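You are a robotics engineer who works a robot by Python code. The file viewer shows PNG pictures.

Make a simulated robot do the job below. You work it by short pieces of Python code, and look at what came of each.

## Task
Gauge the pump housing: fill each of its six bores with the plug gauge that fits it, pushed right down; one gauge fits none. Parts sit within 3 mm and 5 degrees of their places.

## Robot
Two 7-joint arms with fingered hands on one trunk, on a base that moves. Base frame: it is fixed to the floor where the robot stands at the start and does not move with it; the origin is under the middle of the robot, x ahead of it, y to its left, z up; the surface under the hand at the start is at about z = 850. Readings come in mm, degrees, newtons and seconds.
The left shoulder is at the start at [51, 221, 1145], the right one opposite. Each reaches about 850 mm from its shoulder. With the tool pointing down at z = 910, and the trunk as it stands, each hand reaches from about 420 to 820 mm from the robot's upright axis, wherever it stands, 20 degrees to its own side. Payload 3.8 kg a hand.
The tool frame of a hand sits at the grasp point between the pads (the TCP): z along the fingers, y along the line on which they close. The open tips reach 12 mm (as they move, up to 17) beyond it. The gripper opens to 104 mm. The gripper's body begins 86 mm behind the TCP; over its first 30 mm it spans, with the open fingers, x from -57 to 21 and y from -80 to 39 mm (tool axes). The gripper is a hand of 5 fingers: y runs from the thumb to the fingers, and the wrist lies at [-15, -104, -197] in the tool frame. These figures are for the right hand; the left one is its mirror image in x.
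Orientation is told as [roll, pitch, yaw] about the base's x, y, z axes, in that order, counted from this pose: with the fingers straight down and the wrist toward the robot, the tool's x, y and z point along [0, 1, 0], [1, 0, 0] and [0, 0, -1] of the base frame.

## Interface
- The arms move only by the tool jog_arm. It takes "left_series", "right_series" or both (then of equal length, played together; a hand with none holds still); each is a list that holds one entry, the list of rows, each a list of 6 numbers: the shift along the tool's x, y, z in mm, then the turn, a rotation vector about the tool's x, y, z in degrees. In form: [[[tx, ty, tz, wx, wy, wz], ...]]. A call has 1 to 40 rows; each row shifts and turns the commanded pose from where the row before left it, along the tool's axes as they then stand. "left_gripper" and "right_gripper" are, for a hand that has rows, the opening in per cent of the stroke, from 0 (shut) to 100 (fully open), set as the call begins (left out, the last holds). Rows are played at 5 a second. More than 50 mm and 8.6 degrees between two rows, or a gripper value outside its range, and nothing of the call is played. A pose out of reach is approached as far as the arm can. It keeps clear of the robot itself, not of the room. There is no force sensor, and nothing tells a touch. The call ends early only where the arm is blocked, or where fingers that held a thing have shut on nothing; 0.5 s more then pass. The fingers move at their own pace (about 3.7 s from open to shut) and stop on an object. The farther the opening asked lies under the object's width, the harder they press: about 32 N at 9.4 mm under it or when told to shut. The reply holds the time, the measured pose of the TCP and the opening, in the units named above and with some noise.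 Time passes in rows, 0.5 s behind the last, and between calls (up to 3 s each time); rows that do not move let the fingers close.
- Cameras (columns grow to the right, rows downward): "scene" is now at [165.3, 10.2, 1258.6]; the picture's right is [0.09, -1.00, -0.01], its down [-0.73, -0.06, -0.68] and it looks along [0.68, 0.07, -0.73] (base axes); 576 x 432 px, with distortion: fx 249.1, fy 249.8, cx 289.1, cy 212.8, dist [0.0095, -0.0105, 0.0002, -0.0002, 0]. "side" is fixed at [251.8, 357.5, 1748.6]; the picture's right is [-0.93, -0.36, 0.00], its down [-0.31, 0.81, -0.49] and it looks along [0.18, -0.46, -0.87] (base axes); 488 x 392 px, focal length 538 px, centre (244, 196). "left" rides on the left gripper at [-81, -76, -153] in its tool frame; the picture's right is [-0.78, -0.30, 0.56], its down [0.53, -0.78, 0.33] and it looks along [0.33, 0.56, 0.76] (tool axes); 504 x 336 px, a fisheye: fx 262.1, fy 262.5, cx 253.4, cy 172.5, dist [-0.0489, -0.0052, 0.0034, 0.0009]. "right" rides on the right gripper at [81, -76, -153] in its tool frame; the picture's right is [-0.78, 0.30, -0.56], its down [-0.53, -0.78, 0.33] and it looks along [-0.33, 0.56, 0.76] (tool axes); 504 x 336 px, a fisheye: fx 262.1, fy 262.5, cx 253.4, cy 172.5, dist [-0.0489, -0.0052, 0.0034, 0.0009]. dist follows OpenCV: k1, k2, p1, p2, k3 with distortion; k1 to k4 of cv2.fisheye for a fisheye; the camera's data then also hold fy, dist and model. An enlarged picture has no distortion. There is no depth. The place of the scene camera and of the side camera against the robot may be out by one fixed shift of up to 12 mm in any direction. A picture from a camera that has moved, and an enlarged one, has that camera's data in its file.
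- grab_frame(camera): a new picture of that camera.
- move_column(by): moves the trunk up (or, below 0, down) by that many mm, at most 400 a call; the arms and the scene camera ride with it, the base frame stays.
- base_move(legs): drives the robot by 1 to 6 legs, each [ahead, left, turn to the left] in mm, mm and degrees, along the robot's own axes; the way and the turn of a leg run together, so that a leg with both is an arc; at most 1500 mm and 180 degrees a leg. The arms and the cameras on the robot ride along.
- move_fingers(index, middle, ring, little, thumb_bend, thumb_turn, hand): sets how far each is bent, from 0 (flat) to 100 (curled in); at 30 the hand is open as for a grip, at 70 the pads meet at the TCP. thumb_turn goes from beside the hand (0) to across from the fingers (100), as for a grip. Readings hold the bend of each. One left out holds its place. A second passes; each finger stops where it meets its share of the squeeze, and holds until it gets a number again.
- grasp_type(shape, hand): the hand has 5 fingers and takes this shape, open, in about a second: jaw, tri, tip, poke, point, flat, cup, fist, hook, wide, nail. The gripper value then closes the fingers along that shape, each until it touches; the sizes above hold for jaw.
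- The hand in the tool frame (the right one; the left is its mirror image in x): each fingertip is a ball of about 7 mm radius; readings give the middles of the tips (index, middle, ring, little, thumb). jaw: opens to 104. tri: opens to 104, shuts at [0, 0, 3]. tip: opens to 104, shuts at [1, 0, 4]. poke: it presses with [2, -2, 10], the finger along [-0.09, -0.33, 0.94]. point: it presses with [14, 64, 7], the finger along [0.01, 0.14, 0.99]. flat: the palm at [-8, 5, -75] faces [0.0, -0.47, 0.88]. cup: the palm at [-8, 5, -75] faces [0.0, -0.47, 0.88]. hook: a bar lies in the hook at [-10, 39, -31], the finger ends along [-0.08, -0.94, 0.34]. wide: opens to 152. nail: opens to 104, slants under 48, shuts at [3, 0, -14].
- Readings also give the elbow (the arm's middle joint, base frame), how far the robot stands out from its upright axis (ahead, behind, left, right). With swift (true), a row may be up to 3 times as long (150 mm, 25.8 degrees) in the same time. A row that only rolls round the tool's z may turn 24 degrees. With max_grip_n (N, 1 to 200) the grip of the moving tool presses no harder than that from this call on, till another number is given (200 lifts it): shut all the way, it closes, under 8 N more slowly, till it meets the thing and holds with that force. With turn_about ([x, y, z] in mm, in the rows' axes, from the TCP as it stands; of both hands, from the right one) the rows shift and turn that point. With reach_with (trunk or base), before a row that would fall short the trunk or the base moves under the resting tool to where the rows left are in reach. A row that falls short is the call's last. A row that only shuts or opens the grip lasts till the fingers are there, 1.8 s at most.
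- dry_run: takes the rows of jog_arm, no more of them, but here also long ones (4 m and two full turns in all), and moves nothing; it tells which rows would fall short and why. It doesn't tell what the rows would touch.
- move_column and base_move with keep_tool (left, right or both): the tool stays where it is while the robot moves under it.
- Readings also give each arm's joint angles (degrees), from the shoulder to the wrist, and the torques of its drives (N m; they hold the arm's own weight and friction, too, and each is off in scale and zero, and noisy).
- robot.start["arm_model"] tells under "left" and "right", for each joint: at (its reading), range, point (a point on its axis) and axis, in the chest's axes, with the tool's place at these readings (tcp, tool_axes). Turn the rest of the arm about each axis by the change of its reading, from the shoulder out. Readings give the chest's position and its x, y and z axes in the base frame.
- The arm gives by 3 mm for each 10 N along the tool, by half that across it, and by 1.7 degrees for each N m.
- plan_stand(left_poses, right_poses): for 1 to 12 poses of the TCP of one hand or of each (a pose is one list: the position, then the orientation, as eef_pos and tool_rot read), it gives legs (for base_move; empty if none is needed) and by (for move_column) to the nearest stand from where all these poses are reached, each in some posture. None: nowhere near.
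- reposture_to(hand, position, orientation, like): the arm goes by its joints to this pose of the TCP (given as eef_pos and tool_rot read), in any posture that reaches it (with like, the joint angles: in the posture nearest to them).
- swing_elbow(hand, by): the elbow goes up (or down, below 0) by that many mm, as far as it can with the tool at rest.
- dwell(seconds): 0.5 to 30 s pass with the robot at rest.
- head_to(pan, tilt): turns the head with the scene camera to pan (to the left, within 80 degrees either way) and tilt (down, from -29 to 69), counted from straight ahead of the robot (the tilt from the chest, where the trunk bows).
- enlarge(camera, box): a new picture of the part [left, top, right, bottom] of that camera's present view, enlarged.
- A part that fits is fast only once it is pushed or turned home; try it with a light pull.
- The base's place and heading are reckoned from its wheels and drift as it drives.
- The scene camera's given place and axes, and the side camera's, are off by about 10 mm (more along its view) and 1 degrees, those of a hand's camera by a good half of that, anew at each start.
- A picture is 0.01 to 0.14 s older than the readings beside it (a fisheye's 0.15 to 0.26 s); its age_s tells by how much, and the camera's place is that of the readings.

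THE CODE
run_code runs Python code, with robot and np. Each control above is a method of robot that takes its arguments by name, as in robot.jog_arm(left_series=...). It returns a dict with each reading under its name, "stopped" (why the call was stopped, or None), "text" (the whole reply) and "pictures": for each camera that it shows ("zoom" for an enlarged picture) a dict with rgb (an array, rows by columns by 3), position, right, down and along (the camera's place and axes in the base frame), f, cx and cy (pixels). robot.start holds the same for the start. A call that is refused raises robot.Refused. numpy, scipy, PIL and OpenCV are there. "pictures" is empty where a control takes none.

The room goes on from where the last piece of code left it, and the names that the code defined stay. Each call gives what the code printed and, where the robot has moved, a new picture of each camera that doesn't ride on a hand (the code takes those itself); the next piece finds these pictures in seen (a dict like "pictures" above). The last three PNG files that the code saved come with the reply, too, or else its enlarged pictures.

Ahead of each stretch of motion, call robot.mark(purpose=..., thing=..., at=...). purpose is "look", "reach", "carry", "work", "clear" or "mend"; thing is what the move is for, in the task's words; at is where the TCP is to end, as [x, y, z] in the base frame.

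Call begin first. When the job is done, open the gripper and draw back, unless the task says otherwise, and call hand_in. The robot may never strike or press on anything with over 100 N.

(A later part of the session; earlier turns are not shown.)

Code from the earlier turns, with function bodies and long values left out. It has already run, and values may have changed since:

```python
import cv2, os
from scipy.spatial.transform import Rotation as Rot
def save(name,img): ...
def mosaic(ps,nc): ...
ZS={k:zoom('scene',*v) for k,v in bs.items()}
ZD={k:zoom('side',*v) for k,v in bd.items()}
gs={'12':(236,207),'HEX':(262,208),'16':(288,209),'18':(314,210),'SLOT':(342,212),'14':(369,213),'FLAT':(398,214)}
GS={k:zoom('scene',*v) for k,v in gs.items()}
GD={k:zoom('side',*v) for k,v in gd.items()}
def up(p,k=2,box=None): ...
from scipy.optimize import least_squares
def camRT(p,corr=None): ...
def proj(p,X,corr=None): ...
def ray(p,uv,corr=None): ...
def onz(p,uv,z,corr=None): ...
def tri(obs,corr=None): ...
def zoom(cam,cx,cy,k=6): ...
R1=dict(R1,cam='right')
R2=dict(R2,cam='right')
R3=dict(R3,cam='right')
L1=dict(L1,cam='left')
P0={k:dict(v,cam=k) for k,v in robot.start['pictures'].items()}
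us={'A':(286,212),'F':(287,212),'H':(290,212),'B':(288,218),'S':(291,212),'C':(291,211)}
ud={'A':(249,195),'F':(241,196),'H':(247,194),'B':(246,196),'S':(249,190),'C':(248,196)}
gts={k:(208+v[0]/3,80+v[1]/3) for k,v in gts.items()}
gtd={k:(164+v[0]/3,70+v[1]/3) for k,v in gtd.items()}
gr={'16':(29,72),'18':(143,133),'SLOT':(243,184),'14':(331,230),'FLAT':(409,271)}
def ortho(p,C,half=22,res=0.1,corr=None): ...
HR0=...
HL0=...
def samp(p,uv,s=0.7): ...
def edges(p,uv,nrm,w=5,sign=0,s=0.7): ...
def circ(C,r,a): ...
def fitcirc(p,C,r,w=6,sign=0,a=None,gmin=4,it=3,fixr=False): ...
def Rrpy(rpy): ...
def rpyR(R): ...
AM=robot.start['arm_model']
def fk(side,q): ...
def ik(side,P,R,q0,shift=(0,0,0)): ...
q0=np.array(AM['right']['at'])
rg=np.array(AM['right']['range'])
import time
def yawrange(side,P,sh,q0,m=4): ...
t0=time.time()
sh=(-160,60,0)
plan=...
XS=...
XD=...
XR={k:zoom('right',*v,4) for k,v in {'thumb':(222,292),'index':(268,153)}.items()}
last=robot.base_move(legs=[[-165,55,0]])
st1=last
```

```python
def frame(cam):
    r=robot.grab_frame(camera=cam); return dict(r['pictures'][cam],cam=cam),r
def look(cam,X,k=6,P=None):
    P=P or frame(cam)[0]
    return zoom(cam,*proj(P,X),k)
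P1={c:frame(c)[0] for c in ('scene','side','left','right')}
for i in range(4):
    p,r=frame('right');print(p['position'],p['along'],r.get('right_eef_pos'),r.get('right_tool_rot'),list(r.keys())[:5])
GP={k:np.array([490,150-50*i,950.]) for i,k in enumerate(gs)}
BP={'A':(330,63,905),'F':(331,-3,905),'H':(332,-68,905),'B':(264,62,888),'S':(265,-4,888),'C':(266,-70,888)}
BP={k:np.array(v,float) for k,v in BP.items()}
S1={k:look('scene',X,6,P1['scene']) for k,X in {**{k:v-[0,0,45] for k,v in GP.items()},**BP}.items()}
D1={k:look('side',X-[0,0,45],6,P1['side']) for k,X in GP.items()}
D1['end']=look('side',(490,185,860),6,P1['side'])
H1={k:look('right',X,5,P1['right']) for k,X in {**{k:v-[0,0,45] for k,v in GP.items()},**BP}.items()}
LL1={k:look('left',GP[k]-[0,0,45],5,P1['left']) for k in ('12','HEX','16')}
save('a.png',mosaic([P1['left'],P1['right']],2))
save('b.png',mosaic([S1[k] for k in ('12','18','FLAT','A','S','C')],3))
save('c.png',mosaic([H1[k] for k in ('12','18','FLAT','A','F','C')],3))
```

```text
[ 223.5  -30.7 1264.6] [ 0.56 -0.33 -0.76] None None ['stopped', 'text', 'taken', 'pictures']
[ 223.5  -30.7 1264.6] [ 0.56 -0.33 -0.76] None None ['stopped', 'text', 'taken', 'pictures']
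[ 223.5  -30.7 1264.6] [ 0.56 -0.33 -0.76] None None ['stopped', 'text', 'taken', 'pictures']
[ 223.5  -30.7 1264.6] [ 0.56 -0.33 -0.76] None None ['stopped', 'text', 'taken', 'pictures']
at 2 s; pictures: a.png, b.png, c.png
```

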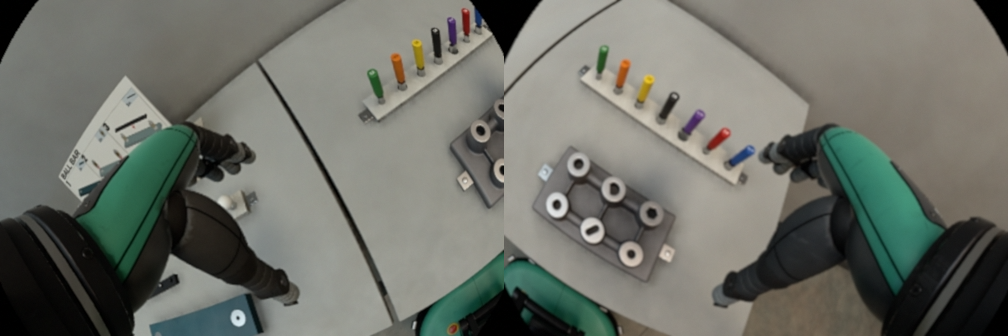

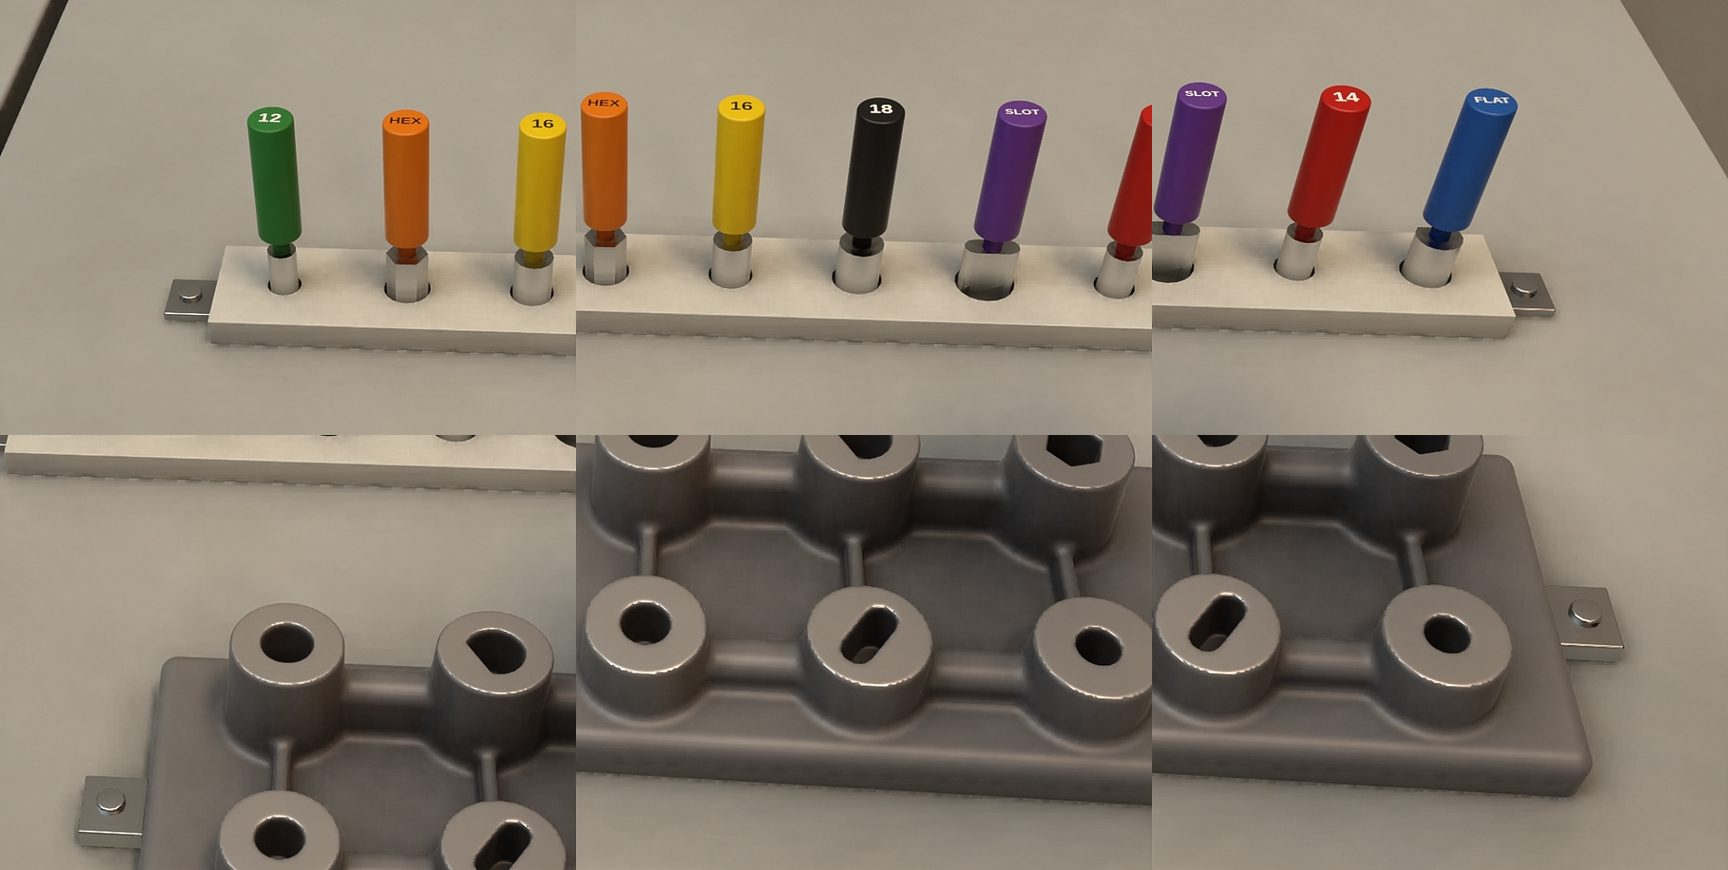

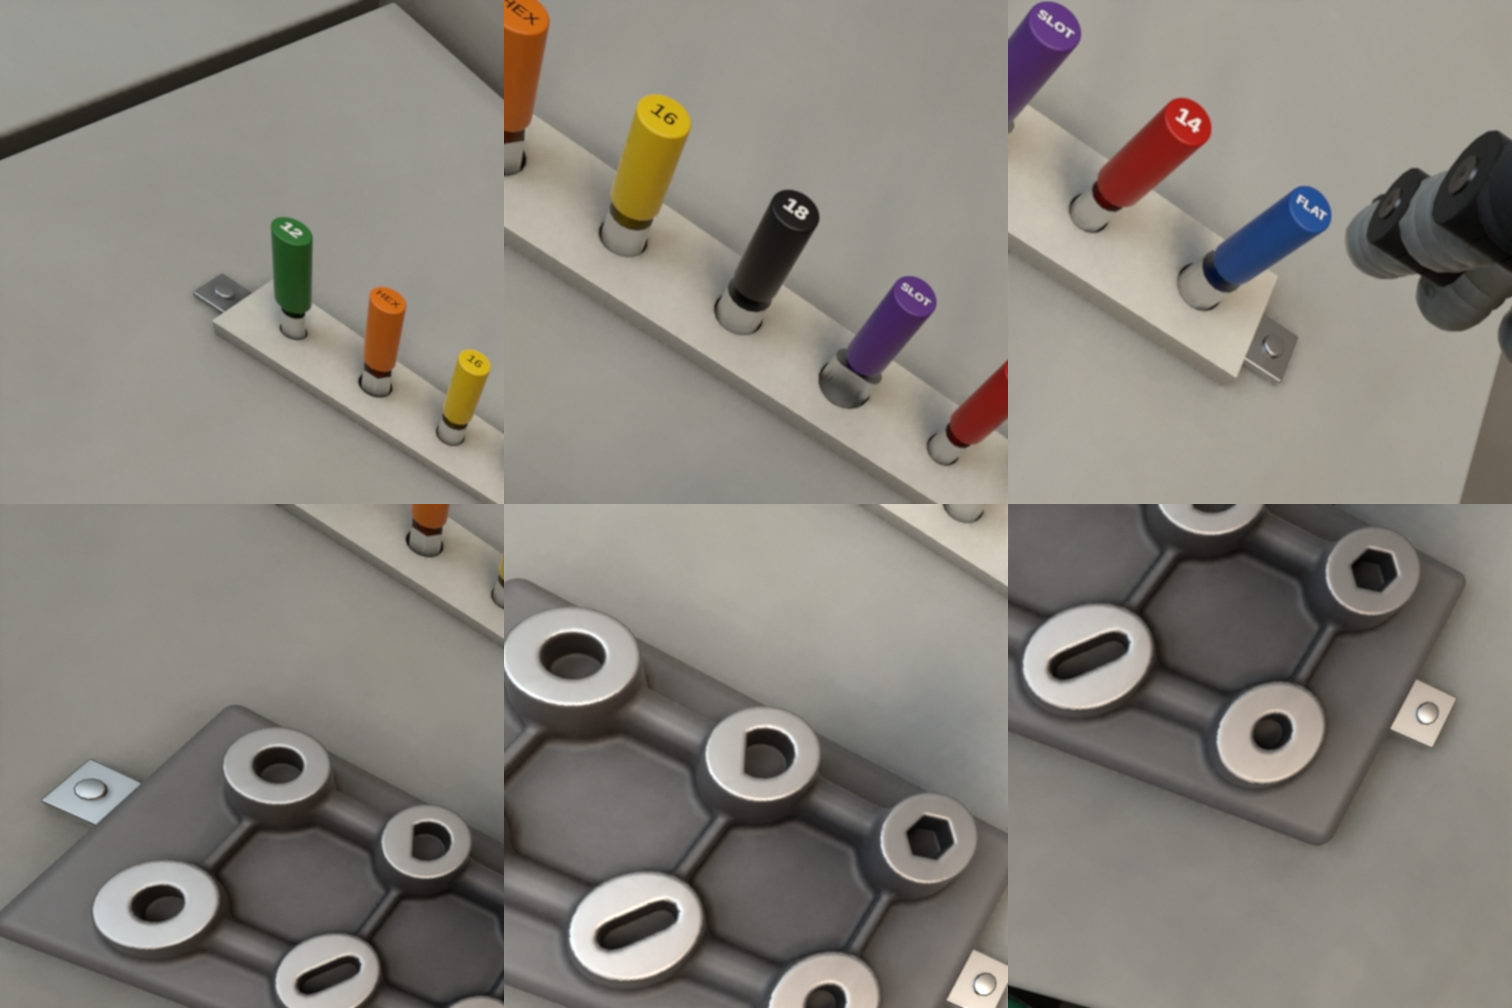

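```python
def tag(D,view,stand):
    for p in (D.values() if isinstance(D,dict) and 'rgb' not in D else [D]): p['view']=view;p['stand']=stand
for D in (ZS,GS,XS): tag(D,'s0',0)
for D in (ZD,GD,XD,D1): tag(D,None,1)
for D in (R1,R2,R3,HR0,XR): tag(D,'r0',0)
for D in (L1,HL0): tag(D,'l0',0)
tag(S1,'s1',1);tag(H1,'r1',1);tag(LL1,'l1',1)
tag(P1['scene'],'s1',1);tag(P1['right'],'r1',1);tag(P1['left'],'l1',1)
W={};PRI={}
def addp(n,v,sig=None):
    W[n]=np.atleast_1d(np.array(v,float))
    if sig is not None: PRI[n]=(W[n].copy(),np.broadcast_to(np.array(sig,float),W[n].shape).copy())
addp('scene',np.zeros(6),[9,9,12,.8,.8,.8]);addp('side',np.zeros(6),[9,9,14,.8,.8,.8])
addp('left',np.zeros(6),[4,4,6,.5,.5,.5]);addp('right',np.zeros(6),[4,4,6,.5,.5,.5])
addp('stand0',np.zeros(3),[3,3,.4])
for v in ('s0','r0','l0','s1','r1','l1'): addp(v,np.zeros(6),[.3,.3,.3,.06,.06,.06])
def rv(v): return cv2.Rodrigues(np.radians(np.asarray(v,float)))[0]
def camRT(p,corr=None):
    w=corr or W
    if '_R' not in p:
        U,_,Vt=np.linalg.svd(np.array([p['right'],p['down'],p['along']]).T); p['_R']=U@Vt
    R=p['_R'];t=np.array(p['position'],float)
    c=w[p['cam']]+(w[p['view']] if p.get('view') in w else 0)
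    R,t=R@rv(c[3:]),t+R@c[:3]
    if p.get('stand',1)==0:
        s=w['stand0'];Q=rv([0,0,s[2]]);R=Q@R;t=Q@t+[s[0],s[1],0]
    return R,t
addp('hous',[298,-3,0.8,905,888,66,66]); addp('rack',[490,0,0,862,350,45]); addp('gz',[955])
for k in gs: addp('g'+k,GP[k][:2])
BI={'A':(.5,1),'F':(.5,0),'H':(.5,-1),'B':(-.5,1),'S':(-.5,0),'C':(-.5,-1)}
def bore(k,w=None):
    h=(w or W)['hous'];i,j=BI[k];return np.array([h[0],h[1],h[3] if i>0 else h[4]])+rv([0,0,h[2]])@[i*h[5],j*h[6],0]
def rackc(i,j,w=None):
    h=(w or W)['rack'];return np.array([h[0],h[1],h[3]])+rv([0,0,h[2]])@[i*h[5]/2,j*h[4]/2,0]
def gtop(k,w=None): w=w or W; return np.r_[w['g'+k],w['gz']]
def tip(rd,side,i,stand):
    X=np.array(rd[side+'_eef_pos'])+Rrpy(rd[side+'_tool_rot'])@np.array(rd[side+'_fingertips'][i])
    def f(w):
        if stand==0: s=w['stand0'];return rv([0,0,s[2]])@X+[s[0],s[1],0]
        return X
    return f
B_=lambda k:(lambda w:bore(k,w));G_=lambda k:(lambda w:gtop(k,w));C_=lambda i,j:(lambda w:rackc(i,j,w))
PT=[]
for k in us: PT+=[(ZS[k],B_(k),us[k],1.5),(ZD[k],B_(k),ud[k],1.5)]
for k in gts: PT.append((GS[k],G_(k),gts[k],1))
for k in gtd: PT.append((GD[k],G_(k),gtd[k],1))
for k in gr: PT.append((R2,G_(k),gr[k],1.5))
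for p,d in ((S1['12'],{'12':(270,118),'HEX':(406,121),(1,1):(226,246),(-1,1):(208,322)}),(S1['18'],{'16':(165,106),'18':(305,109),'SLOT':(446,112)}),(S1['FLAT'],{'14':(194,97),'FLAT':(340,100),(1,-1):(329,235),(-1,-1):(363,316)}),
 (S1['A'],{'A':(287,206),'F':(495,215)}),(S1['S'],{'B':(70,187),'S':(293,199),'C':(523,210)}),
 (H1['12'],{'12':(292,231),'HEX':(387,299),'16':(474,361),(-1,1):(214,318)}),(H1['18'],{'18':(293,209),'SLOT':(412,295)}),(H1['FLAT'],{'14':(181,120),'FLAT':(303,208),(1,-1):(269,277),(-1,-1):(229,377)}),
 (H1['A'],{'A':(278,261),'B':(158,400)}),(H1['F'],{'F':(260,249),'H':(427,334),'S':(133,421)}),(H1['C'],{'C':(264,227)}),
 (R3,{'A':(78,68),'F':(194,98),'H':(288,121),'S':(107,197),'C':(221,213)}),(L1,{'12':(136,281),'HEX':(214,240),'16':(304,192),'18':(407,137)}),
 (HL0['12'],{(1,1):(99,295),(-1,1):(173,394)}),(GS['12'],{(1,1):(208+110/3,80+505/3),(-1,1):(208+1/3,80+834/3)}),(GS['FLAT'],{(1,-1):(208+336/3,80+513/3)}),(GD['FLAT'],{(1,-1):(164+141/3,70+320/3)})):
    for k,uv in d.items(): PT.append((p,C_(*k) if isinstance(k,tuple) else (B_(k) if k in BI else G_(k)),uv,1.5))
s0=robot.start
TIPS=[(XR['thumb'],tip(s0,'right',4,0),(266,234),6),(XR['index'],tip(s0,'right',0,0),(229,268),4),(XR['index'],tip(s0,'right',1,0),(283,310),4),(XR['index'],tip(s0,'right',2,0),(345,345),4),
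(XS['thumb'],tip(s0,'right',4,0),(277,254),6),(XS['index'],tip(s0,'right',0,0),(236,253),4),(XS['index'],tip(s0,'right',1,0),(311,256),4),(XS['index'],tip(s0,'right',2,0),(392,240),4),
(XS['lthumb'],tip(s0,'left',4,0),(297,259),6),(XS['lindex'],tip(s0,'left',0,0),(320,245),5),(XS['lindex'],tip(s0,'left',1,0),(265,246),5),(XS['lindex'],tip(s0,'left',2,0),(199,230),5),
(XD['thumb'],tip(s0,'right',4,0),(246,230),4),(XD['index'],tip(s0,'right',0,0),(236,264),4)]
def solve(resf,names=None,loss='soft_l1',w0=None):
    w0=w0 if w0 is not None else W
    names=names or list(w0);ix=np.cumsum([0]+[len(w0[n]) for n in names])
    def un(x): return {**w0,**{n:x[ix[i]:ix[i+1]] for i,n in enumerate(names)}}
    def f(x):
        w=un(x);r=resf(w)
        return np.concatenate([r]+[(w[n]-PRI[n][0])/PRI[n][1] for n in names if n in PRI])
    s=least_squares(f,np.concatenate([w0[n] for n in names]),x_scale=1.0,max_nfev=25)
    w0.update({n:v.copy() for n,v in un(s.x).items()})
    sd=np.sqrt(np.abs(np.diag(np.linalg.pinv(s.jac.T@s.jac))))
    return s,{n:sd[ix[i]:ix[i+1]] for i,n in enumerate(names)}
def ptres(L): return lambda w:np.concatenate([(proj(p,f(w),w)-uv)/sg for p,f,uv,sg in L])
s,sd=solve(ptres(PT+TIPS))
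for n in W: print(n,W[n],sd[n])
r=ptres(PT+TIPS)(W).reshape(-1,2);print(np.sqrt((r**2).mean()),np.abs(r).max(1).round(1))
```

```text
scene [ 0.75  6.7  -2.57 -0.18 -0.6   0.51] [1.81 1.33 0.81 0.18 0.18 0.12]
side [ 7.82  5.06 -5.12  0.18 -0.22  0.21] [3.76 2.95 2.7  0.18 0.25 0.19]
left [-3.67 -2.09 -2.82  0.31 -0.51 -0.07] [2.12 2.32 2.04 0.32 0.36 0.32]
right [ 0.7  -2.74 -2.62 -0.45  0.62 -0.46] [0.85 1.03 1.   0.21 0.16 0.15]
stand0 [0.15 1.99 0.07] [0.84 0.96 0.09]
s0 [ 0.04  0.09 -0.22 -0.02  0.03  0.01] [0.29 0.29 0.29 0.05 0.05 0.05]
r0 [-0.06 -0.18  0.15  0.03  0.01  0.02] [0.29 0.29 0.29 0.06 0.06 0.06]
l0 [-0.02 -0.01 -0.01  0.   -0.01 -0.  ] [0.3  0.3  0.3  0.06 0.06 0.06]
s1 [-0.04 -0.09  0.22  0.01 -0.03 -0.  ] [0.29 0.29 0.29 0.05 0.05 0.05]
r1 [ 0.06  0.17 -0.15 -0.04 -0.   -0.03] [0.29 0.29 0.29 0.06 0.06 0.06]
l1 [ 0.  0. -0.  0. -0.  0.] [0.3  0.3  0.3  0.06 0.06 0.06]
hous [291.05   0.62   0.74 905.49 890.14  65.81  65.74] [1.24 0.69 0.2  1.68 1.85 0.35 0.32]
rack [490.5    3.02   0.68 862.62 368.17  50.95] [2.04 0.93 0.18 1.96 1.87 0.5 ]
gz [942.65] [1.34]
g12 [488.26 158.27] [1.99 0.87]
gHEX [488.9  106.62] [1.92 0.78]
g16 [489.5   54.95] [1.83 0.75]
g18 [490.25   3.07] [1.77 0.8 ]
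gSLOT [490.89 -48.71] [1.73 0.91]
g14 [ 491.54 -100.56] [1.7  1.07]
gFLAT [ 492.12 -152.26] [1.68 1.27]
0.38850003627906027 [0.3 0.3 0.1 0.4 0.2 0.2 0.2 0.5 0.4 0.1 0.6 0.6 0.3 0.4 0.5 0.3 0.3 0.1 0.3 0.2 0.2 0.1 0.1 0.2 0.3 0.8 0.1 0.1 0.4 0.7 0.2 0.4 0.6 0.3 0.1 0.1 0.4 0.9 0.5
 0.6 0.2 0.2 0.1 0.5 0.6 0.7 0.7 0.4 1.1 0.5 0.1 0.4 0.4 0.7 0.2 0.3 0.8 0.3 0.5 0.4 0.9 0.3 0.4 0.2 0.3 0.2 0.5 0.3 0.2 0.3 0.5 0.2 0.3 0.1 0.8 0.2 1.  0.4
 1.  0.4 0.9 0.6 0.7 1.4 0.6 0.4 0.4 0.5 0.2 0.6]
at 2 s; pictures: none, as the robot has not moved
```

```python
def outline(kind,q,n=72):
    # closed outline in the part's own xy; returns points and outward normals
    if kind=='round':
        a=np.linspace(0,2*np.pi,n,endpoint=False);N=np.stack([np.cos(a),np.sin(a)],-1);return q[0]*N,N
    if kind=='flat':   # r, distance of the flat; flat faces +x
        a0=np.arccos(q[1]/q[0]);a=np.linspace(a0+.1,2*np.pi-a0-.1,n*2//3);N=np.stack([np.cos(a),np.sin(a)],-1)
        t=np.linspace(-.85,.85,n//3)*q[0]*np.sin(a0)
        return np.r_[q[0]*N,np.stack([q[1]+0*t,t],-1)],np.r_[N,np.tile([1.,0],(len(t),1))]
    if kind=='hex':    # apothem; a flat faces +x
        P=[];N=[]
        for i in range(6):
            nn=np.array([np.cos(i*np.pi/3),np.sin(i*np.pi/3)]);tt=np.array([-nn[1],nn[0]])
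            for t in np.linspace(-.8,.8,n//6): P.append(q[0]*(nn+tt*t*0.57735));N.append(nn)
        return np.array(P),np.array(N)
    if kind=='slot':   # r, half straight; long axis along y
        a=np.linspace(0,np.pi,n//4);Na=np.stack([np.cos(a),np.sin(a)],-1);t=np.linspace(1,-1,n//4)*q[1]*.95
        P=np.r_[q[0]*Na+[0,q[1]],np.stack([-q[0]+0*t,t],-1)];N=np.r_[Na,np.tile([-1.,0],(len(t),1))]
        return np.r_[P,-P],np.r_[N,-N]
def o3(kind,q,C,R):
    P,N=outline(kind,q);z=np.zeros((len(P),1))
    return C+np.c_[P,z]@R.T,np.c_[N,z]@R.T,np.c_[-N[:,1],N[:,0],z]@R.T
BK={'A':'round','B':'round','C':'round','F':'flat','H':'hex','S':'slot'}
for k,v in {'A':[8.8],'B':[7.8],'C':[6.8],'F':[9.8,6.3],'H':[8.3],'S':[5.3,6.5]}.items(): addp('q'+k,v)
for k,v in {'F':121,'H':16,'S':55}.items(): addp('a'+k,[v])
addp('rb',[17.6])
def bore_in(k): return lambda w,t:o3(BK[k],w['q'+k],bore(k,w),rv([0,0,w.get('a'+k,[0])[0]]))
def bore_out(k): return lambda w,t:o3('round',w['rb'],bore(k,w),np.eye(3))
def match(p,f,w=None,win=4,sign=0,gmin=5,sel=None,s=0.7):
    w=w or W;t=camRT(p,w)[1];X,N,T=f(w,t)
    uv=proj(p,X,w);tg=proj(p,X+.01*T,w)-uv;n=np.stack([tg[:,1],-tg[:,0]],-1);n/=np.linalg.norm(n,axis=1,keepdims=True)
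    n*=np.sign(((proj(p,X+.01*N,w)-uv)*n).sum(1))[:,None]
    e,g=edges(p,uv,n,win,sign,s);ok=(g>gmin)&(np.abs(((e-uv)*n).sum(1))<win-.6)
    if sel is not None: ok&=sel(X,N,t)
    return dict(p=p,f=f,e=e[ok],n=n[ok],ok=ok)
def eres(M,sg=1.0,c=0.7):
    def f(w):
        out=[]
        for m in M:
            X=m['f'](w,camRT(m['p'],w)[1])[0][m['ok']];r=((proj(m['p'],X,w)-m['e'])*m['n']).sum(1)
            out.append(np.sign(r)*c*np.sqrt(np.log1p((r/c)**2))/sg*m.get('wt',1))
        return np.concatenate(out)
    return f
def draw(p,fs,k=3,half=90,C=None,w=None,M=None):
    w=w or W;t=camRT(p,w)[1];U=[proj(p,f(w,t)[0],w) for f in fs]
    c=np.concatenate(U).mean(0) if C is None else proj(p,C,w)
    A=np.array([[k,0,k*(half-c[0])],[0,k,k*(half-c[1])]],float)
    im=cv2.warpAffine(p['rgb'],A,(int(2*half*k),)*2,flags=cv2.INTER_CUBIC)
    for u in np.concatenate(U): cv2.circle(im,tuple(np.round((A@np.r_[u,1])*8).astype(int)),8,(0,255,255),-1,cv2.LINE_AA,3)
    return im
for it in range(2):
    M=[match(Z[k],bore_in(k),sign=1) for Z in (ZS,ZD,S1,H1) for k in BI]
    s,sd=solve(eres(M),['q'+k for k in BI]+['aF','aH','aS'])
for n in sd: print(n,W[n],sd[n])
for nm,Z in (('s0',ZS),('side',ZD),('s1',S1),('r1',H1)):
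    o=[]
    for k in 'FHS':
        w=dict(W);w['d']=np.zeros(2)
        f=lambda w,t,k=k:o3(BK[k],w['q'+k],bore(k,w)+np.r_[w['d'],0],rv([0,0,w['a'+k][0]]))
        solve(eres([match(Z[k],f,w,sign=1)]),['d','q'+k,'a'+k],w0=w);o.append((k,w['a'+k],w['q'+k],w['d']))
    print(nm,*o)
save('a.png',mosaic([draw(Z[k],[bore_in(k),bore_out(k)],1.7,90) for Z in (ZS,ZD,S1,H1) for k in BI],6))
```

```text
qA [8.71] [0.03]
qF [9.64 6.27] [0.03 0.04]
qH [8.2] [0.02]
qB [7.81] [0.03]
qS [5.02 6.54] [0.04 0.07]
qC [6.58] [0.03]
aF [120.41] [0.64]
aH [15.96] [0.57]
aS [55.43] [0.39]
s0 ('F', array([119.71]), array([9.72, 6.14]), array([0.18, 0.23])) ('H', array([15.67]), array([8.26]), array([0.07, 0.16])) ('S', array([55.6]), array([5.14, 6.52]), array([0.39, 0.35]))
side ('F', array([125.52]), array([9.81, 6.52]), array([ 0.17, -0.13])) ('H', array([16.07]), array([8.32]), array([ 0.13, -0.19])) ('S', array([55.24]), array([5.14, 6.41]), array([ 0.04, -0.37]))
s1 ('F', array([120.6]), array([9.63, 6.08]), array([-0.74,  0.15])) ('H', array([15.9]), array([8.15]), array([-0.8 ,  0.09])) ('S', array([56.08]), array([5.02, 6.45]), array([-0.47,  0.22]))
r1 ('F', array([119.88]), array([9.59, 6.14]), array([-0.05,  0.04])) ('H', array([15.68]), array([8.12]), array([-0.05,  0.16])) ('S', array([55.2]), array([5.12, 6.42]), array([0.21, 0.13]))
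at 2 s; pictures: a.png
```

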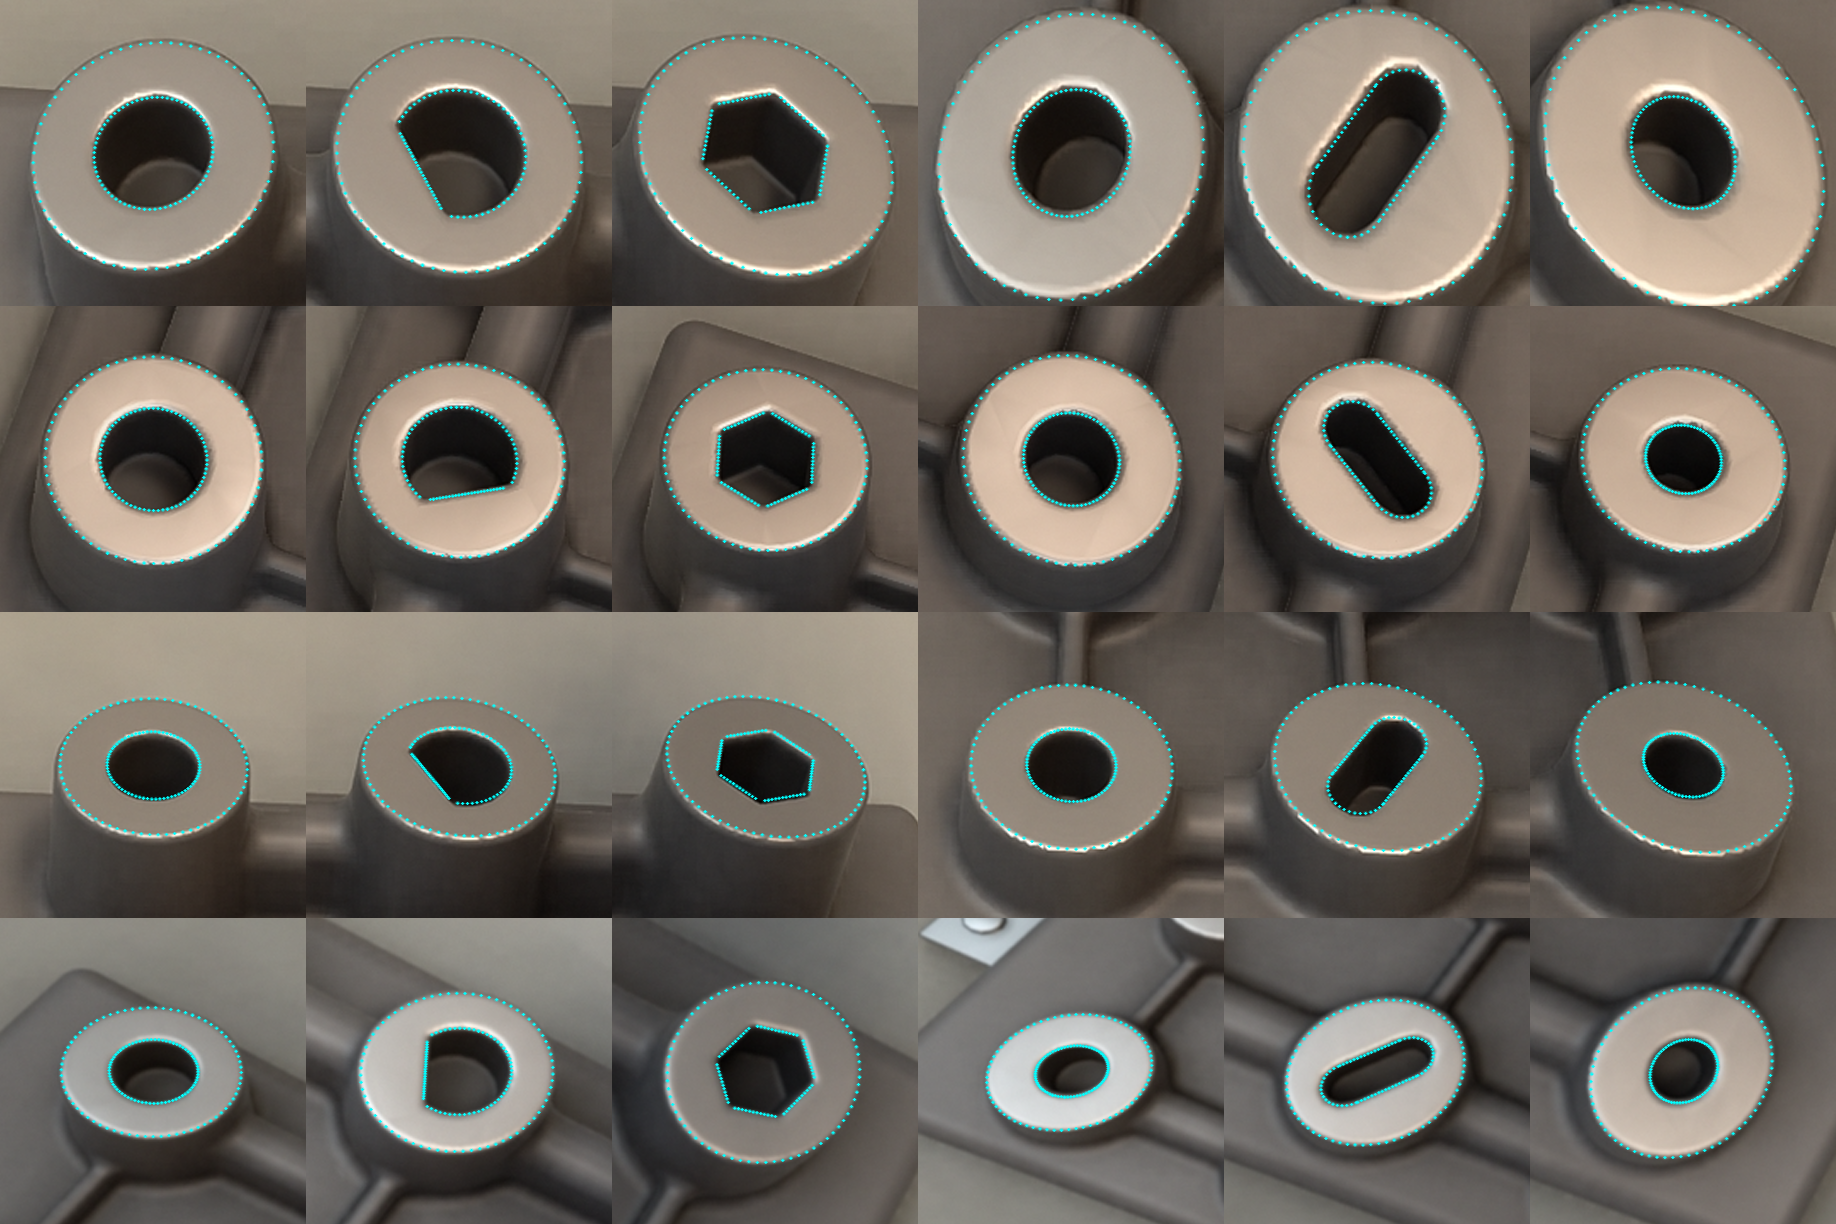

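```python
GK={'12':('round',[6]),'14':('round',[7]),'16':('round',[8]),'18':('round',[9]),'HEX':('hex',[7.5]),'SLOT':('slot',[4.5,6.5]),'FLAT':('flat',[9,5.5])}
addp('gd',[9,55,63,88],[1,5,5,5])   # handle radius, handle length, plug top and plug end below the handle top
def gpose_rack(k): return lambda w:(gtop(k,w),rv([0,0,w['rack'][2]+w.get('ga'+k,[0])[0]]))
def handle(gp,lo=2,hi=None):
    def f(w,t):
        T,R=gp(w);a=R[:,2];r,L=w['gd'][:2];v=t-T;v=v-a*(v@a);d=np.linalg.norm(v);v/=d;u=np.cross(a,v);c=r/d;sn=np.sqrt(1-c*c)
        X=[];N=[];G=[];zs=np.linspace(lo,(hi or L)-2,22)[:,None]
        for sg in (1,-1):
            n=c*v+sg*sn*u;X.append(T-zs*a+r*n);N.append(np.tile(n,(22,1)));G.append(np.tile(a,(22,1)))
        an=np.linspace(-1.25,1.25,16)[:,None];e=1.0
        for sg,z in ((-1,e),(1,L-e)):   # rounded rims: far side of the top, near side of the bottom
            n=sg*np.cos(an)*v+np.sin(an)*u;g=np.cross(a,n);Cc=T-z*a+(r-e)*n
            m=np.cross(g,Cc-t);m/=np.linalg.norm(m,axis=1,keepdims=True);m*=np.sign((m*n).sum(1))[:,None]
            X.append(Cc+e*m);N.append(m);G.append(g)
        return np.concatenate(X),np.concatenate(N),np.concatenate(G)
    return f
def plug(k,gp,i):
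    def f(w,t):
        T,R=gp(w);return o3(*GK[k],T-R[:,2]*w['gd'][i],R)
    return f
def near(X,N,t):
    v=(t-X)*[1,1,0];return (v*N).sum(1)/np.linalg.norm(v,axis=1)>0.25
def rackedge(w,t):
    X=[];N=[];G=[];Q=rv([0,0,w['rack'][2]])
    for a,b,n,m in (((1,1),(1,-1),(1,0,0),60),((-1,1),(-1,-1),(-1,0,0),60),((1,1),(-1,1),(0,1,0),14),((1,-1),(-1,-1),(0,-1,0),14)):
        A,B=rackc(*a,w),rackc(*b,w);X.append(A+np.linspace(.02,.98,m)[:,None]*(B-A));N.append(np.tile(Q@n,(m,1)));G.append(np.tile((B-A)/np.linalg.norm(B-A),(m,1)))
    return np.concatenate(X),np.concatenate(N),np.concatenate(G)
GV=[(Z[k],k) for Z in (GS,D1,S1,H1,HR0,HL0,LL1) for k in gs if k in Z]
for win in (7,3):
    M=[match(p,handle(gpose_rack(k)),win=win) for p,k in GV[:28]]+[match(p,plug(k,gpose_rack(k),2),win=win,sign=1,sel=near) for p,k in GV[:28]]
    s,sd=solve(eres(M),['gd']);print(W['gd'])
t0=time.time()
for it in range(2):
    MS=[match(p,handle(gpose_rack(k)),win=3) for p,k in GV]+[match(p,rackedge,win=3,gmin=4,sign=-1) for p,k in GV if k in('12','FLAT')]
    MS+=[dict(match(Z[k],bore_in(k),sign=1),wt=.6) for Z in (ZS,ZD,S1,H1) for k in BI]+[dict(match(HR0['H'],bore_in(k),sign=1),wt=.3) for k in 'FHSC']
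    e1=eres(MS,1.0);e2=ptres(TIPS)
    s,sd=solve(lambda w:np.r_[e1(w),e2(w)],[n for n in W if n[0] not in 'qa' and n!='rb']);print(time.time()-t0,s.nfev,np.sqrt((e1(W)**2).mean()))
    if time.time()-t0>40: break
for n in sd: print(n,W[n],sd[n])
```

```text
[ 8.83 53.1  61.16 88.  ]
[ 8.84 53.11 61.2  88.  ]
14.088361501693726 9 0.2799721010957946
28.169083833694458 9 0.278549432759162
scene [ 1.35  5.55 -2.42 -0.3  -0.61  0.52] [0.97 0.58 0.56 0.07 0.09 0.1 ]
side [ 8.5   7.94 -3.26  0.38 -0.21  0.27] [1.27 0.77 1.1  0.04 0.07 0.11]
left [-3.39  0.96 -3.16  0.37 -0.53 -0.55] [0.83 0.67 0.75 0.1  0.08 0.11]
right [ 1.67 -2.84 -2.93 -0.51  0.54 -0.43] [0.48 0.5  0.59 0.09 0.07 0.1 ]
stand0 [-0.29  1.59  0.03] [0.41 0.51 0.05]
s0 [-0.09  0.39 -0.47 -0.01 -0.    0.  ] [0.27 0.26 0.25 0.04 0.05 0.05]
r0 [-0.36 -0.26  0.67  0.06 -0.03  0.05] [0.26 0.27 0.25 0.05 0.05 0.05]
l0 [ 0.18 -0.16  0.1   0.05  0.   -0.03] [0.27 0.28 0.28 0.05 0.05 0.05]
s1 [ 0.09 -0.38  0.47  0.01  0.    0.  ] [0.27 0.26 0.25 0.04 0.05 0.05]
r1 [ 0.37  0.25 -0.68 -0.07  0.04 -0.06] [0.26 0.27 0.25 0.05 0.05 0.05]
l1 [-0.2   0.17 -0.11 -0.05 -0.01  0.03] [0.27 0.28 0.28 0.05 0.05 0.05]
hous [290.74   0.03   0.65 905.82 890.94  65.72  65.74] [0.58 0.51 0.12 0.66 0.69 0.12 0.11]
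rack [489.68   2.31   0.69 863.28 368.17  51.61] [0.77 0.54 0.12 0.73 0.62 0.1 ]
gz [943.18] [0.61]
g12 [487.83 157.64] [0.89 0.56]
gHEX [488.47 105.89] [0.84 0.54]
g16 [489.12  54.13] [0.79 0.53]
g18 [489.67   2.34] [0.76 0.54]
gSLOT [490.35 -49.44] [0.75 0.56]
g14 [ 490.94 -101.23] [0.75 0.59]
gFLAT [ 491.58 -153.  ] [0.77 0.64]
gd [ 8.81 53.43 63.   88.  ] [0.02 0.11 5.   5.  ]
at 2 s; pictures: none, as the robot has not moved
```

```python
W['gd'][2]=61.5
for k in ('HEX','SLOT','FLAT'):
    w=dict(W);w['ga'+k]=np.zeros(1);w['pq']=np.array(GK[k][1],float)
    def f(w,t,k=k):
        T,R=gpose_rack(k)(w);return o3(GK[k][0],w['pq'],T-R[:,2]*w['gd'][2],R)
    for it in range(2): s,sd=solve(eres([match(Z[k],f,w,win=3,sign=1,sel=near) for Z in (GS,D1,S1,H1)]),['ga'+k,'pq','gd'],w0=w)
    print(k,w['ga'+k],sd['ga'+k],w['pq'],w['gd'])
for k in BI:
    w=dict(W);w['dep']=np.array([20.])
    f=lambda w,t:o3(BK[k],w['q'+k]-[.2,0][:len(w['q'+k])],bore(k,w)-[0,0,w['dep'][0]],rv([0,0,w.get('a'+k,[0])[0]]))
    p=ZS[k];X,N,T=f(w,0);t=camRT(p)[1];v=(bore(k)-t)*[1,1,0];i=np.argmax(X@v)
    ds=np.arange(12,30,1.);print(k,samp(p,proj(p,X[i]+np.outer(20-ds,[0,0,1]))).mean(1).round(0))
save('a.png',mosaic([draw(Z[k],[plug(k,gpose_rack(k),2),plug(k,gpose_rack(k),3),handle(gpose_rack(k))],3.5,60,gtop(k)-[0,0,70]) for k in ('HEX','SLOT','FLAT') for Z in (GS,D1,S1,H1)],4))
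```

```text
HEX [0.08] [1.07] [7.43] [ 9.   55.   61.66 88.  ]
SLOT [-0.27] [0.64] [4.42 6.3 ] [ 9.   55.   61.78 88.  ]
code13:7: RuntimeWarning: invalid value encountered in arccos
  a0=np.arccos(q[1]/q[0]);a=np.linspace(a0+.1,2*np.pi-a0-.1,n*2//3);N=np.stack([np.cos(a),np.sin(a)],-1)
FLAT [13.23] [2991.02] [8.78 5.27] [ 9.   55.   61.73 88.  ]
A [21. 21. 21. 21. 21. 20. 20. 23. 34. 61. 73. 65. 60. 57. 57. 57. 57. 57.]
F [22. 21. 21. 22. 21. 21. 20. 22. 35. 64. 74. 68. 63. 62. 63. 62. 62. 62.]
H [19. 19. 19. 18. 18. 18. 18. 18. 31. 60. 67. 61. 60. 62. 63. 64. 64. 63.]
B [15. 15. 15. 15. 15. 15. 15. 15. 15. 18. 31. 48. 54. 52. 49. 47. 46. 45.]
S [17. 17. 16. 16. 16. 16. 15. 15. 13. 15. 26. 39. 45. 45. 44. 44. 45. 45.]
C [16. 16. 15. 14. 13. 12. 12. 11. 11. 20. 38. 47. 48. 50. 53. 56. 58. 61.]
at 2 s; pictures: a.png
```

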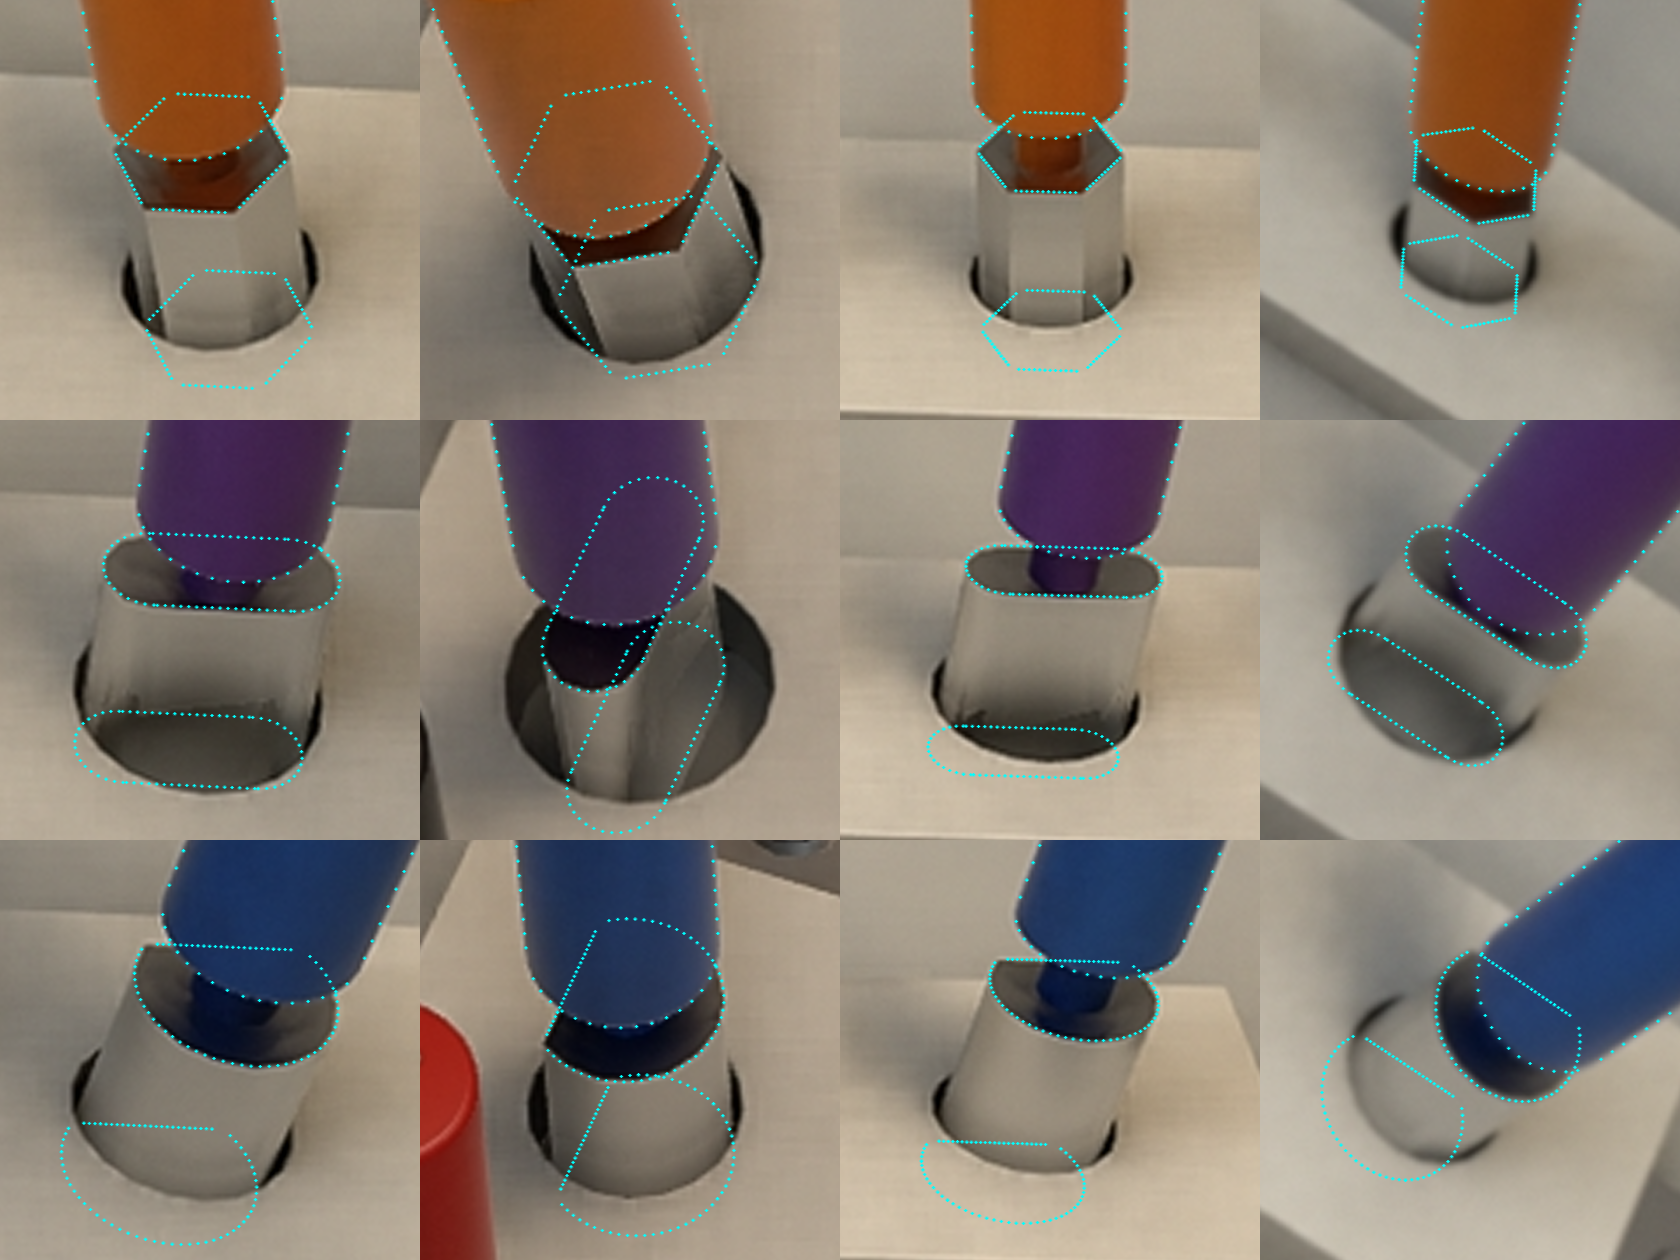

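```python
np.set_printoptions(precision=3,suppress=True,linewidth=170)
for c in ('scene','left','right'):
    a,b=P0[c],P1[c]
    Ra=np.array([a['right'],a['down'],a['along']]).T;Rb=np.array([b['right'],b['down'],b['along']]).T
    print(c,b['position']-a['position'],Rot.from_matrix(Rb@Ra.T).as_rotvec(degrees=True))
    if c in st1['pictures']: print('   reply',st1['pictures'][c]['position']-b['position'])
for P,rd in ((P0,s0),(P1,st1)):
    for c in ('left','right'):
        a=P[c];R=Rrpy(rd[c+'_tool_rot']);print(c,R.T@(a['position']-rd[c+'_eef_pos']),R.T@a['right'],R.T@a['along'])
print(frame('right')[1]['text'],frame('right')[1]['taken'])
```

```text
scene [-165.5   56.7   -0.1] [0.013 0.047 0.019]
left [-166.    56.1    0.1] [-0.012 -0.12   0.031]
right [-165.7   57.7   -0.5] [ 0.152 -0.143  0.02 ]
left [ -80.137  -78.66  -153.9  ] [-0.777 -0.295  0.557] [0.336 0.554 0.762]
right [  79.4    -77.267 -152.971] [-0.775  0.3   -0.557] [-0.336  0.551  0.764]
left [ -81.237  -78.428 -154.263] [-0.777 -0.292  0.558] [0.336 0.556 0.76 ]
right [  81.5    -78.234 -152.737] [-0.776  0.298 -0.556] [-0.333  0.555  0.762]
taken
at 2 s; pictures: none, as the robot has not moved
```

```python
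np.set_printoptions(precision=2,suppress=True,linewidth=170)
from scipy.interpolate import PchipInterpolator
CMD=[np.array([301.6,-111.6,1112.1]),Rrpy([0,-0.1,0])]
LOG=[]
def rows_of(poses,start=None):
    P,R=start or CMD;rows=[]
    for p,r in poses:
        rows.append([float(x) for x in np.r_[R.T@(p-P),Rot.from_matrix(R.T@r).as_rotvec(degrees=True)]]);P,R=p,r
    return rows
def path(pts,R1=None,step=36,dstep=7.5,nmin=1,turn=(0,1),ease=True):
    # pts: control points of a Bezier curve from the commanded pose
    P,R=CMD;R1=R if R1 is None else R1
    C=np.array([P]+[np.array(p,float) for p in pts]);u=np.linspace(0,1,400)[:,None,None];Q=np.tile(C,(400,1,1))
    while Q.shape[1]>1: Q=Q[:,:-1]*(1-u)+Q[:,1:]*u
    Q=Q[:,0];sl=np.r_[0,np.cumsum(np.linalg.norm(np.diff(Q,axis=0),axis=1))]+np.linspace(0,1e-6,400)
    w=Rot.from_matrix(R1@R.T).as_rotvec(degrees=True)
    for n in range(nmin,41):
        v=np.minimum(1,np.minimum(np.arange(n)+.8,n-np.arange(n)-.4)/2.5) if ease else np.ones(n)
        f=np.cumsum(v)/v.sum();g=np.clip((f-turn[0])/(turn[1]-turn[0]),0,1)
        if np.diff(np.r_[0,f]).max()*sl[-1]<=step and np.diff(np.r_[0,g]).max()*np.linalg.norm(w)<=dstep: break
    return [(np.array([np.interp(a*sl[-1],sl,Q[:,i]) for i in range(3)]),rv(w*b)@R) for a,b in zip(f,g)]
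def show(r):
    print('t',r['clock'],'stop',r['stopped'],'pos',r['right_eef_pos'],'rot',r['right_tool_rot'],'| cmd',CMD[0],rpyR(CMD[1]),'w',r['right_gripper_width'])
    print('  bend',r['right_bend'],'tips',r['right_fingertips']);print('  q',r['right_joint angles'],'tau',r['right_joint torques'],'chest',r['chest position'])
def go(poses,grip=None,**kw):
    global last
    if grip is not None: kw['right_gripper']=grip
    last=robot.jog_arm(right_series=[rows_of(poses)],**kw)
    CMD[:]=[poses[-1][0].copy(),poses[-1][1].copy()]
    LOG.append((CMD[0].copy(),CMD[1].copy(),{k:v for k,v in last.items() if k!='pictures'}));show(last)
    if last['stopped']: print(last['text'])
    return last
last=robot.grasp_type(shape='tri',hand='right');show(last)
g=gtop('14')
ps=path([g+[-40,0,150],g+[0,0,32]],Rrpy([0,0,20]))
print(len(ps),robot.dry_run(right_series=[rows_of(ps+[(g-[0,0,22],ps[-1][1])])])['text'])
```

```text
t 3.0 stop None pos [300.5, -111.3, 1112.0] rot [0.0, -0.2, 0.0] | cmd [ 301.6 -111.6 1112.1] [ 0.  -0.1  0. ] w 102.2
  bend [31.0, 30.0, 93.0, 93.0, 30.0, 97.0] tips [[8.0, 57.7, 3.0], [-9.7, 58.1, 3.8], [-24.6, -6.4, -51.8], [-37.3, -8.9, -57.9], [0.0, -60.0, 1.5]]
  q [86.9, 50.6, -46.4, 121.8, -113.4, 106.5, -123.7] tau [11.46, 1.24, 7.03, 0.63, -0.57, -0.35, 0.1] chest [-154.0, 57.7, 1150.6]
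9 every row is in reach
right fingertips at the last pose, as now bent (base frame): [[542.0, -74.0, 919.0], [548.0, -90.0, 918.0], [492.0, -127.0, 974.0], [494.0, -139.0, 979.0], [433.0, -122.0, 920.0]]
at 3 s; pictures: scene, side
```

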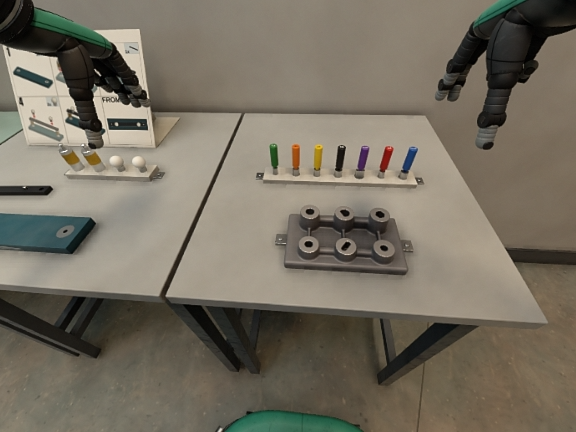

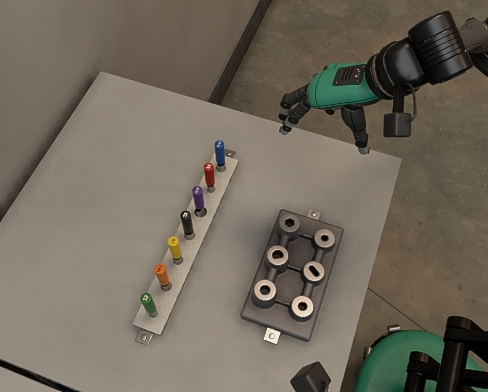

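```python
robot.mark(purpose='reach',thing='plug gauge 14',at=[float(x) for x in g-[0,0,20]])
go(ps,grip=42)
NV=[1]
def snap():
    NV[0]+=1;P={c:frame(c)[0] for c in ('scene','side','right')}
    for c,v in (('scene','s%d'%NV[0]),('right','r%d'%NV[0])):
        tag(P[c],v,1);addp(v,np.zeros(6),[.5,.5,.5,.09,.09,.09])
    return P
def lk(P,cam,X,k=6):
    p=look(cam,X,k,P[cam]);tag(p,P[cam].get('view'),1);return p
for v in ('s0','r0','l0','s1','r1','l1'): PRI[v]=(np.zeros(6),np.array([.5,.5,.5,.09,.09,.09]))
P2=snap();rd2=last
R=Rrpy(last['right_tool_rot']);print(R.T@(P2['right']['position']-last['right_eef_pos']),P2['scene']['position'])
def ball(C,r=7):
    def f(w,t):
        v=(C-t)/np.linalg.norm(C-t);a=np.cross(v,[0,1,.1]);a/=np.linalg.norm(a);return o3('round',[r],C,np.c_[a,np.cross(v,a),v])
    return f
def tips(rd=None,pose=None):
    rd=rd or last;P,R=pose or CMD;return P+np.array(rd['right_fingertips'])@R.T
V2={c:lk(P2,c,g+[0,0,10],k) for c,k in (('scene',4),('side',4),('right',3))}
save('a.png',mosaic([draw(V2[c],[ball(x) for x in tips()[[0,1,4]]]+[handle(gpose_rack('14'))],1.4,220,g+[0,0,10]) for c in V2],3))
save('b.png',up(P2['right'],2))
```

```text
t 5.3 stop None pos [490.5, -100.8, 974.7] rot [0.0, 0.2, 19.9] | cmd [ 490.94 -101.23  975.18] [ 0.  0. 20.] w 43.8
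  bend [53.0, 53.0, 95.0, 96.0, 53.0, 100.0] tips [[9.8, 28.9, 3.9], [-9.1, 30.2, 4.2], [-24.6, -6.5, -54.9], [-35.1, -8.4, -62.4], [0.4, -30.0, 2.8]]
  q [81.7, 37.0, -60.0, 80.1, -117.8, 71.4, -162.7] tau [16.09, 0.76, 8.72, 3.09, -0.13, -0.48, 0.09] chest [-154.1, 56.5, 1151.2]
[  80.03  -78.23 -152.13] [  -0.7   67.3 1257.8]
at 5 s; pictures: scene, side, a.png, b.png
```

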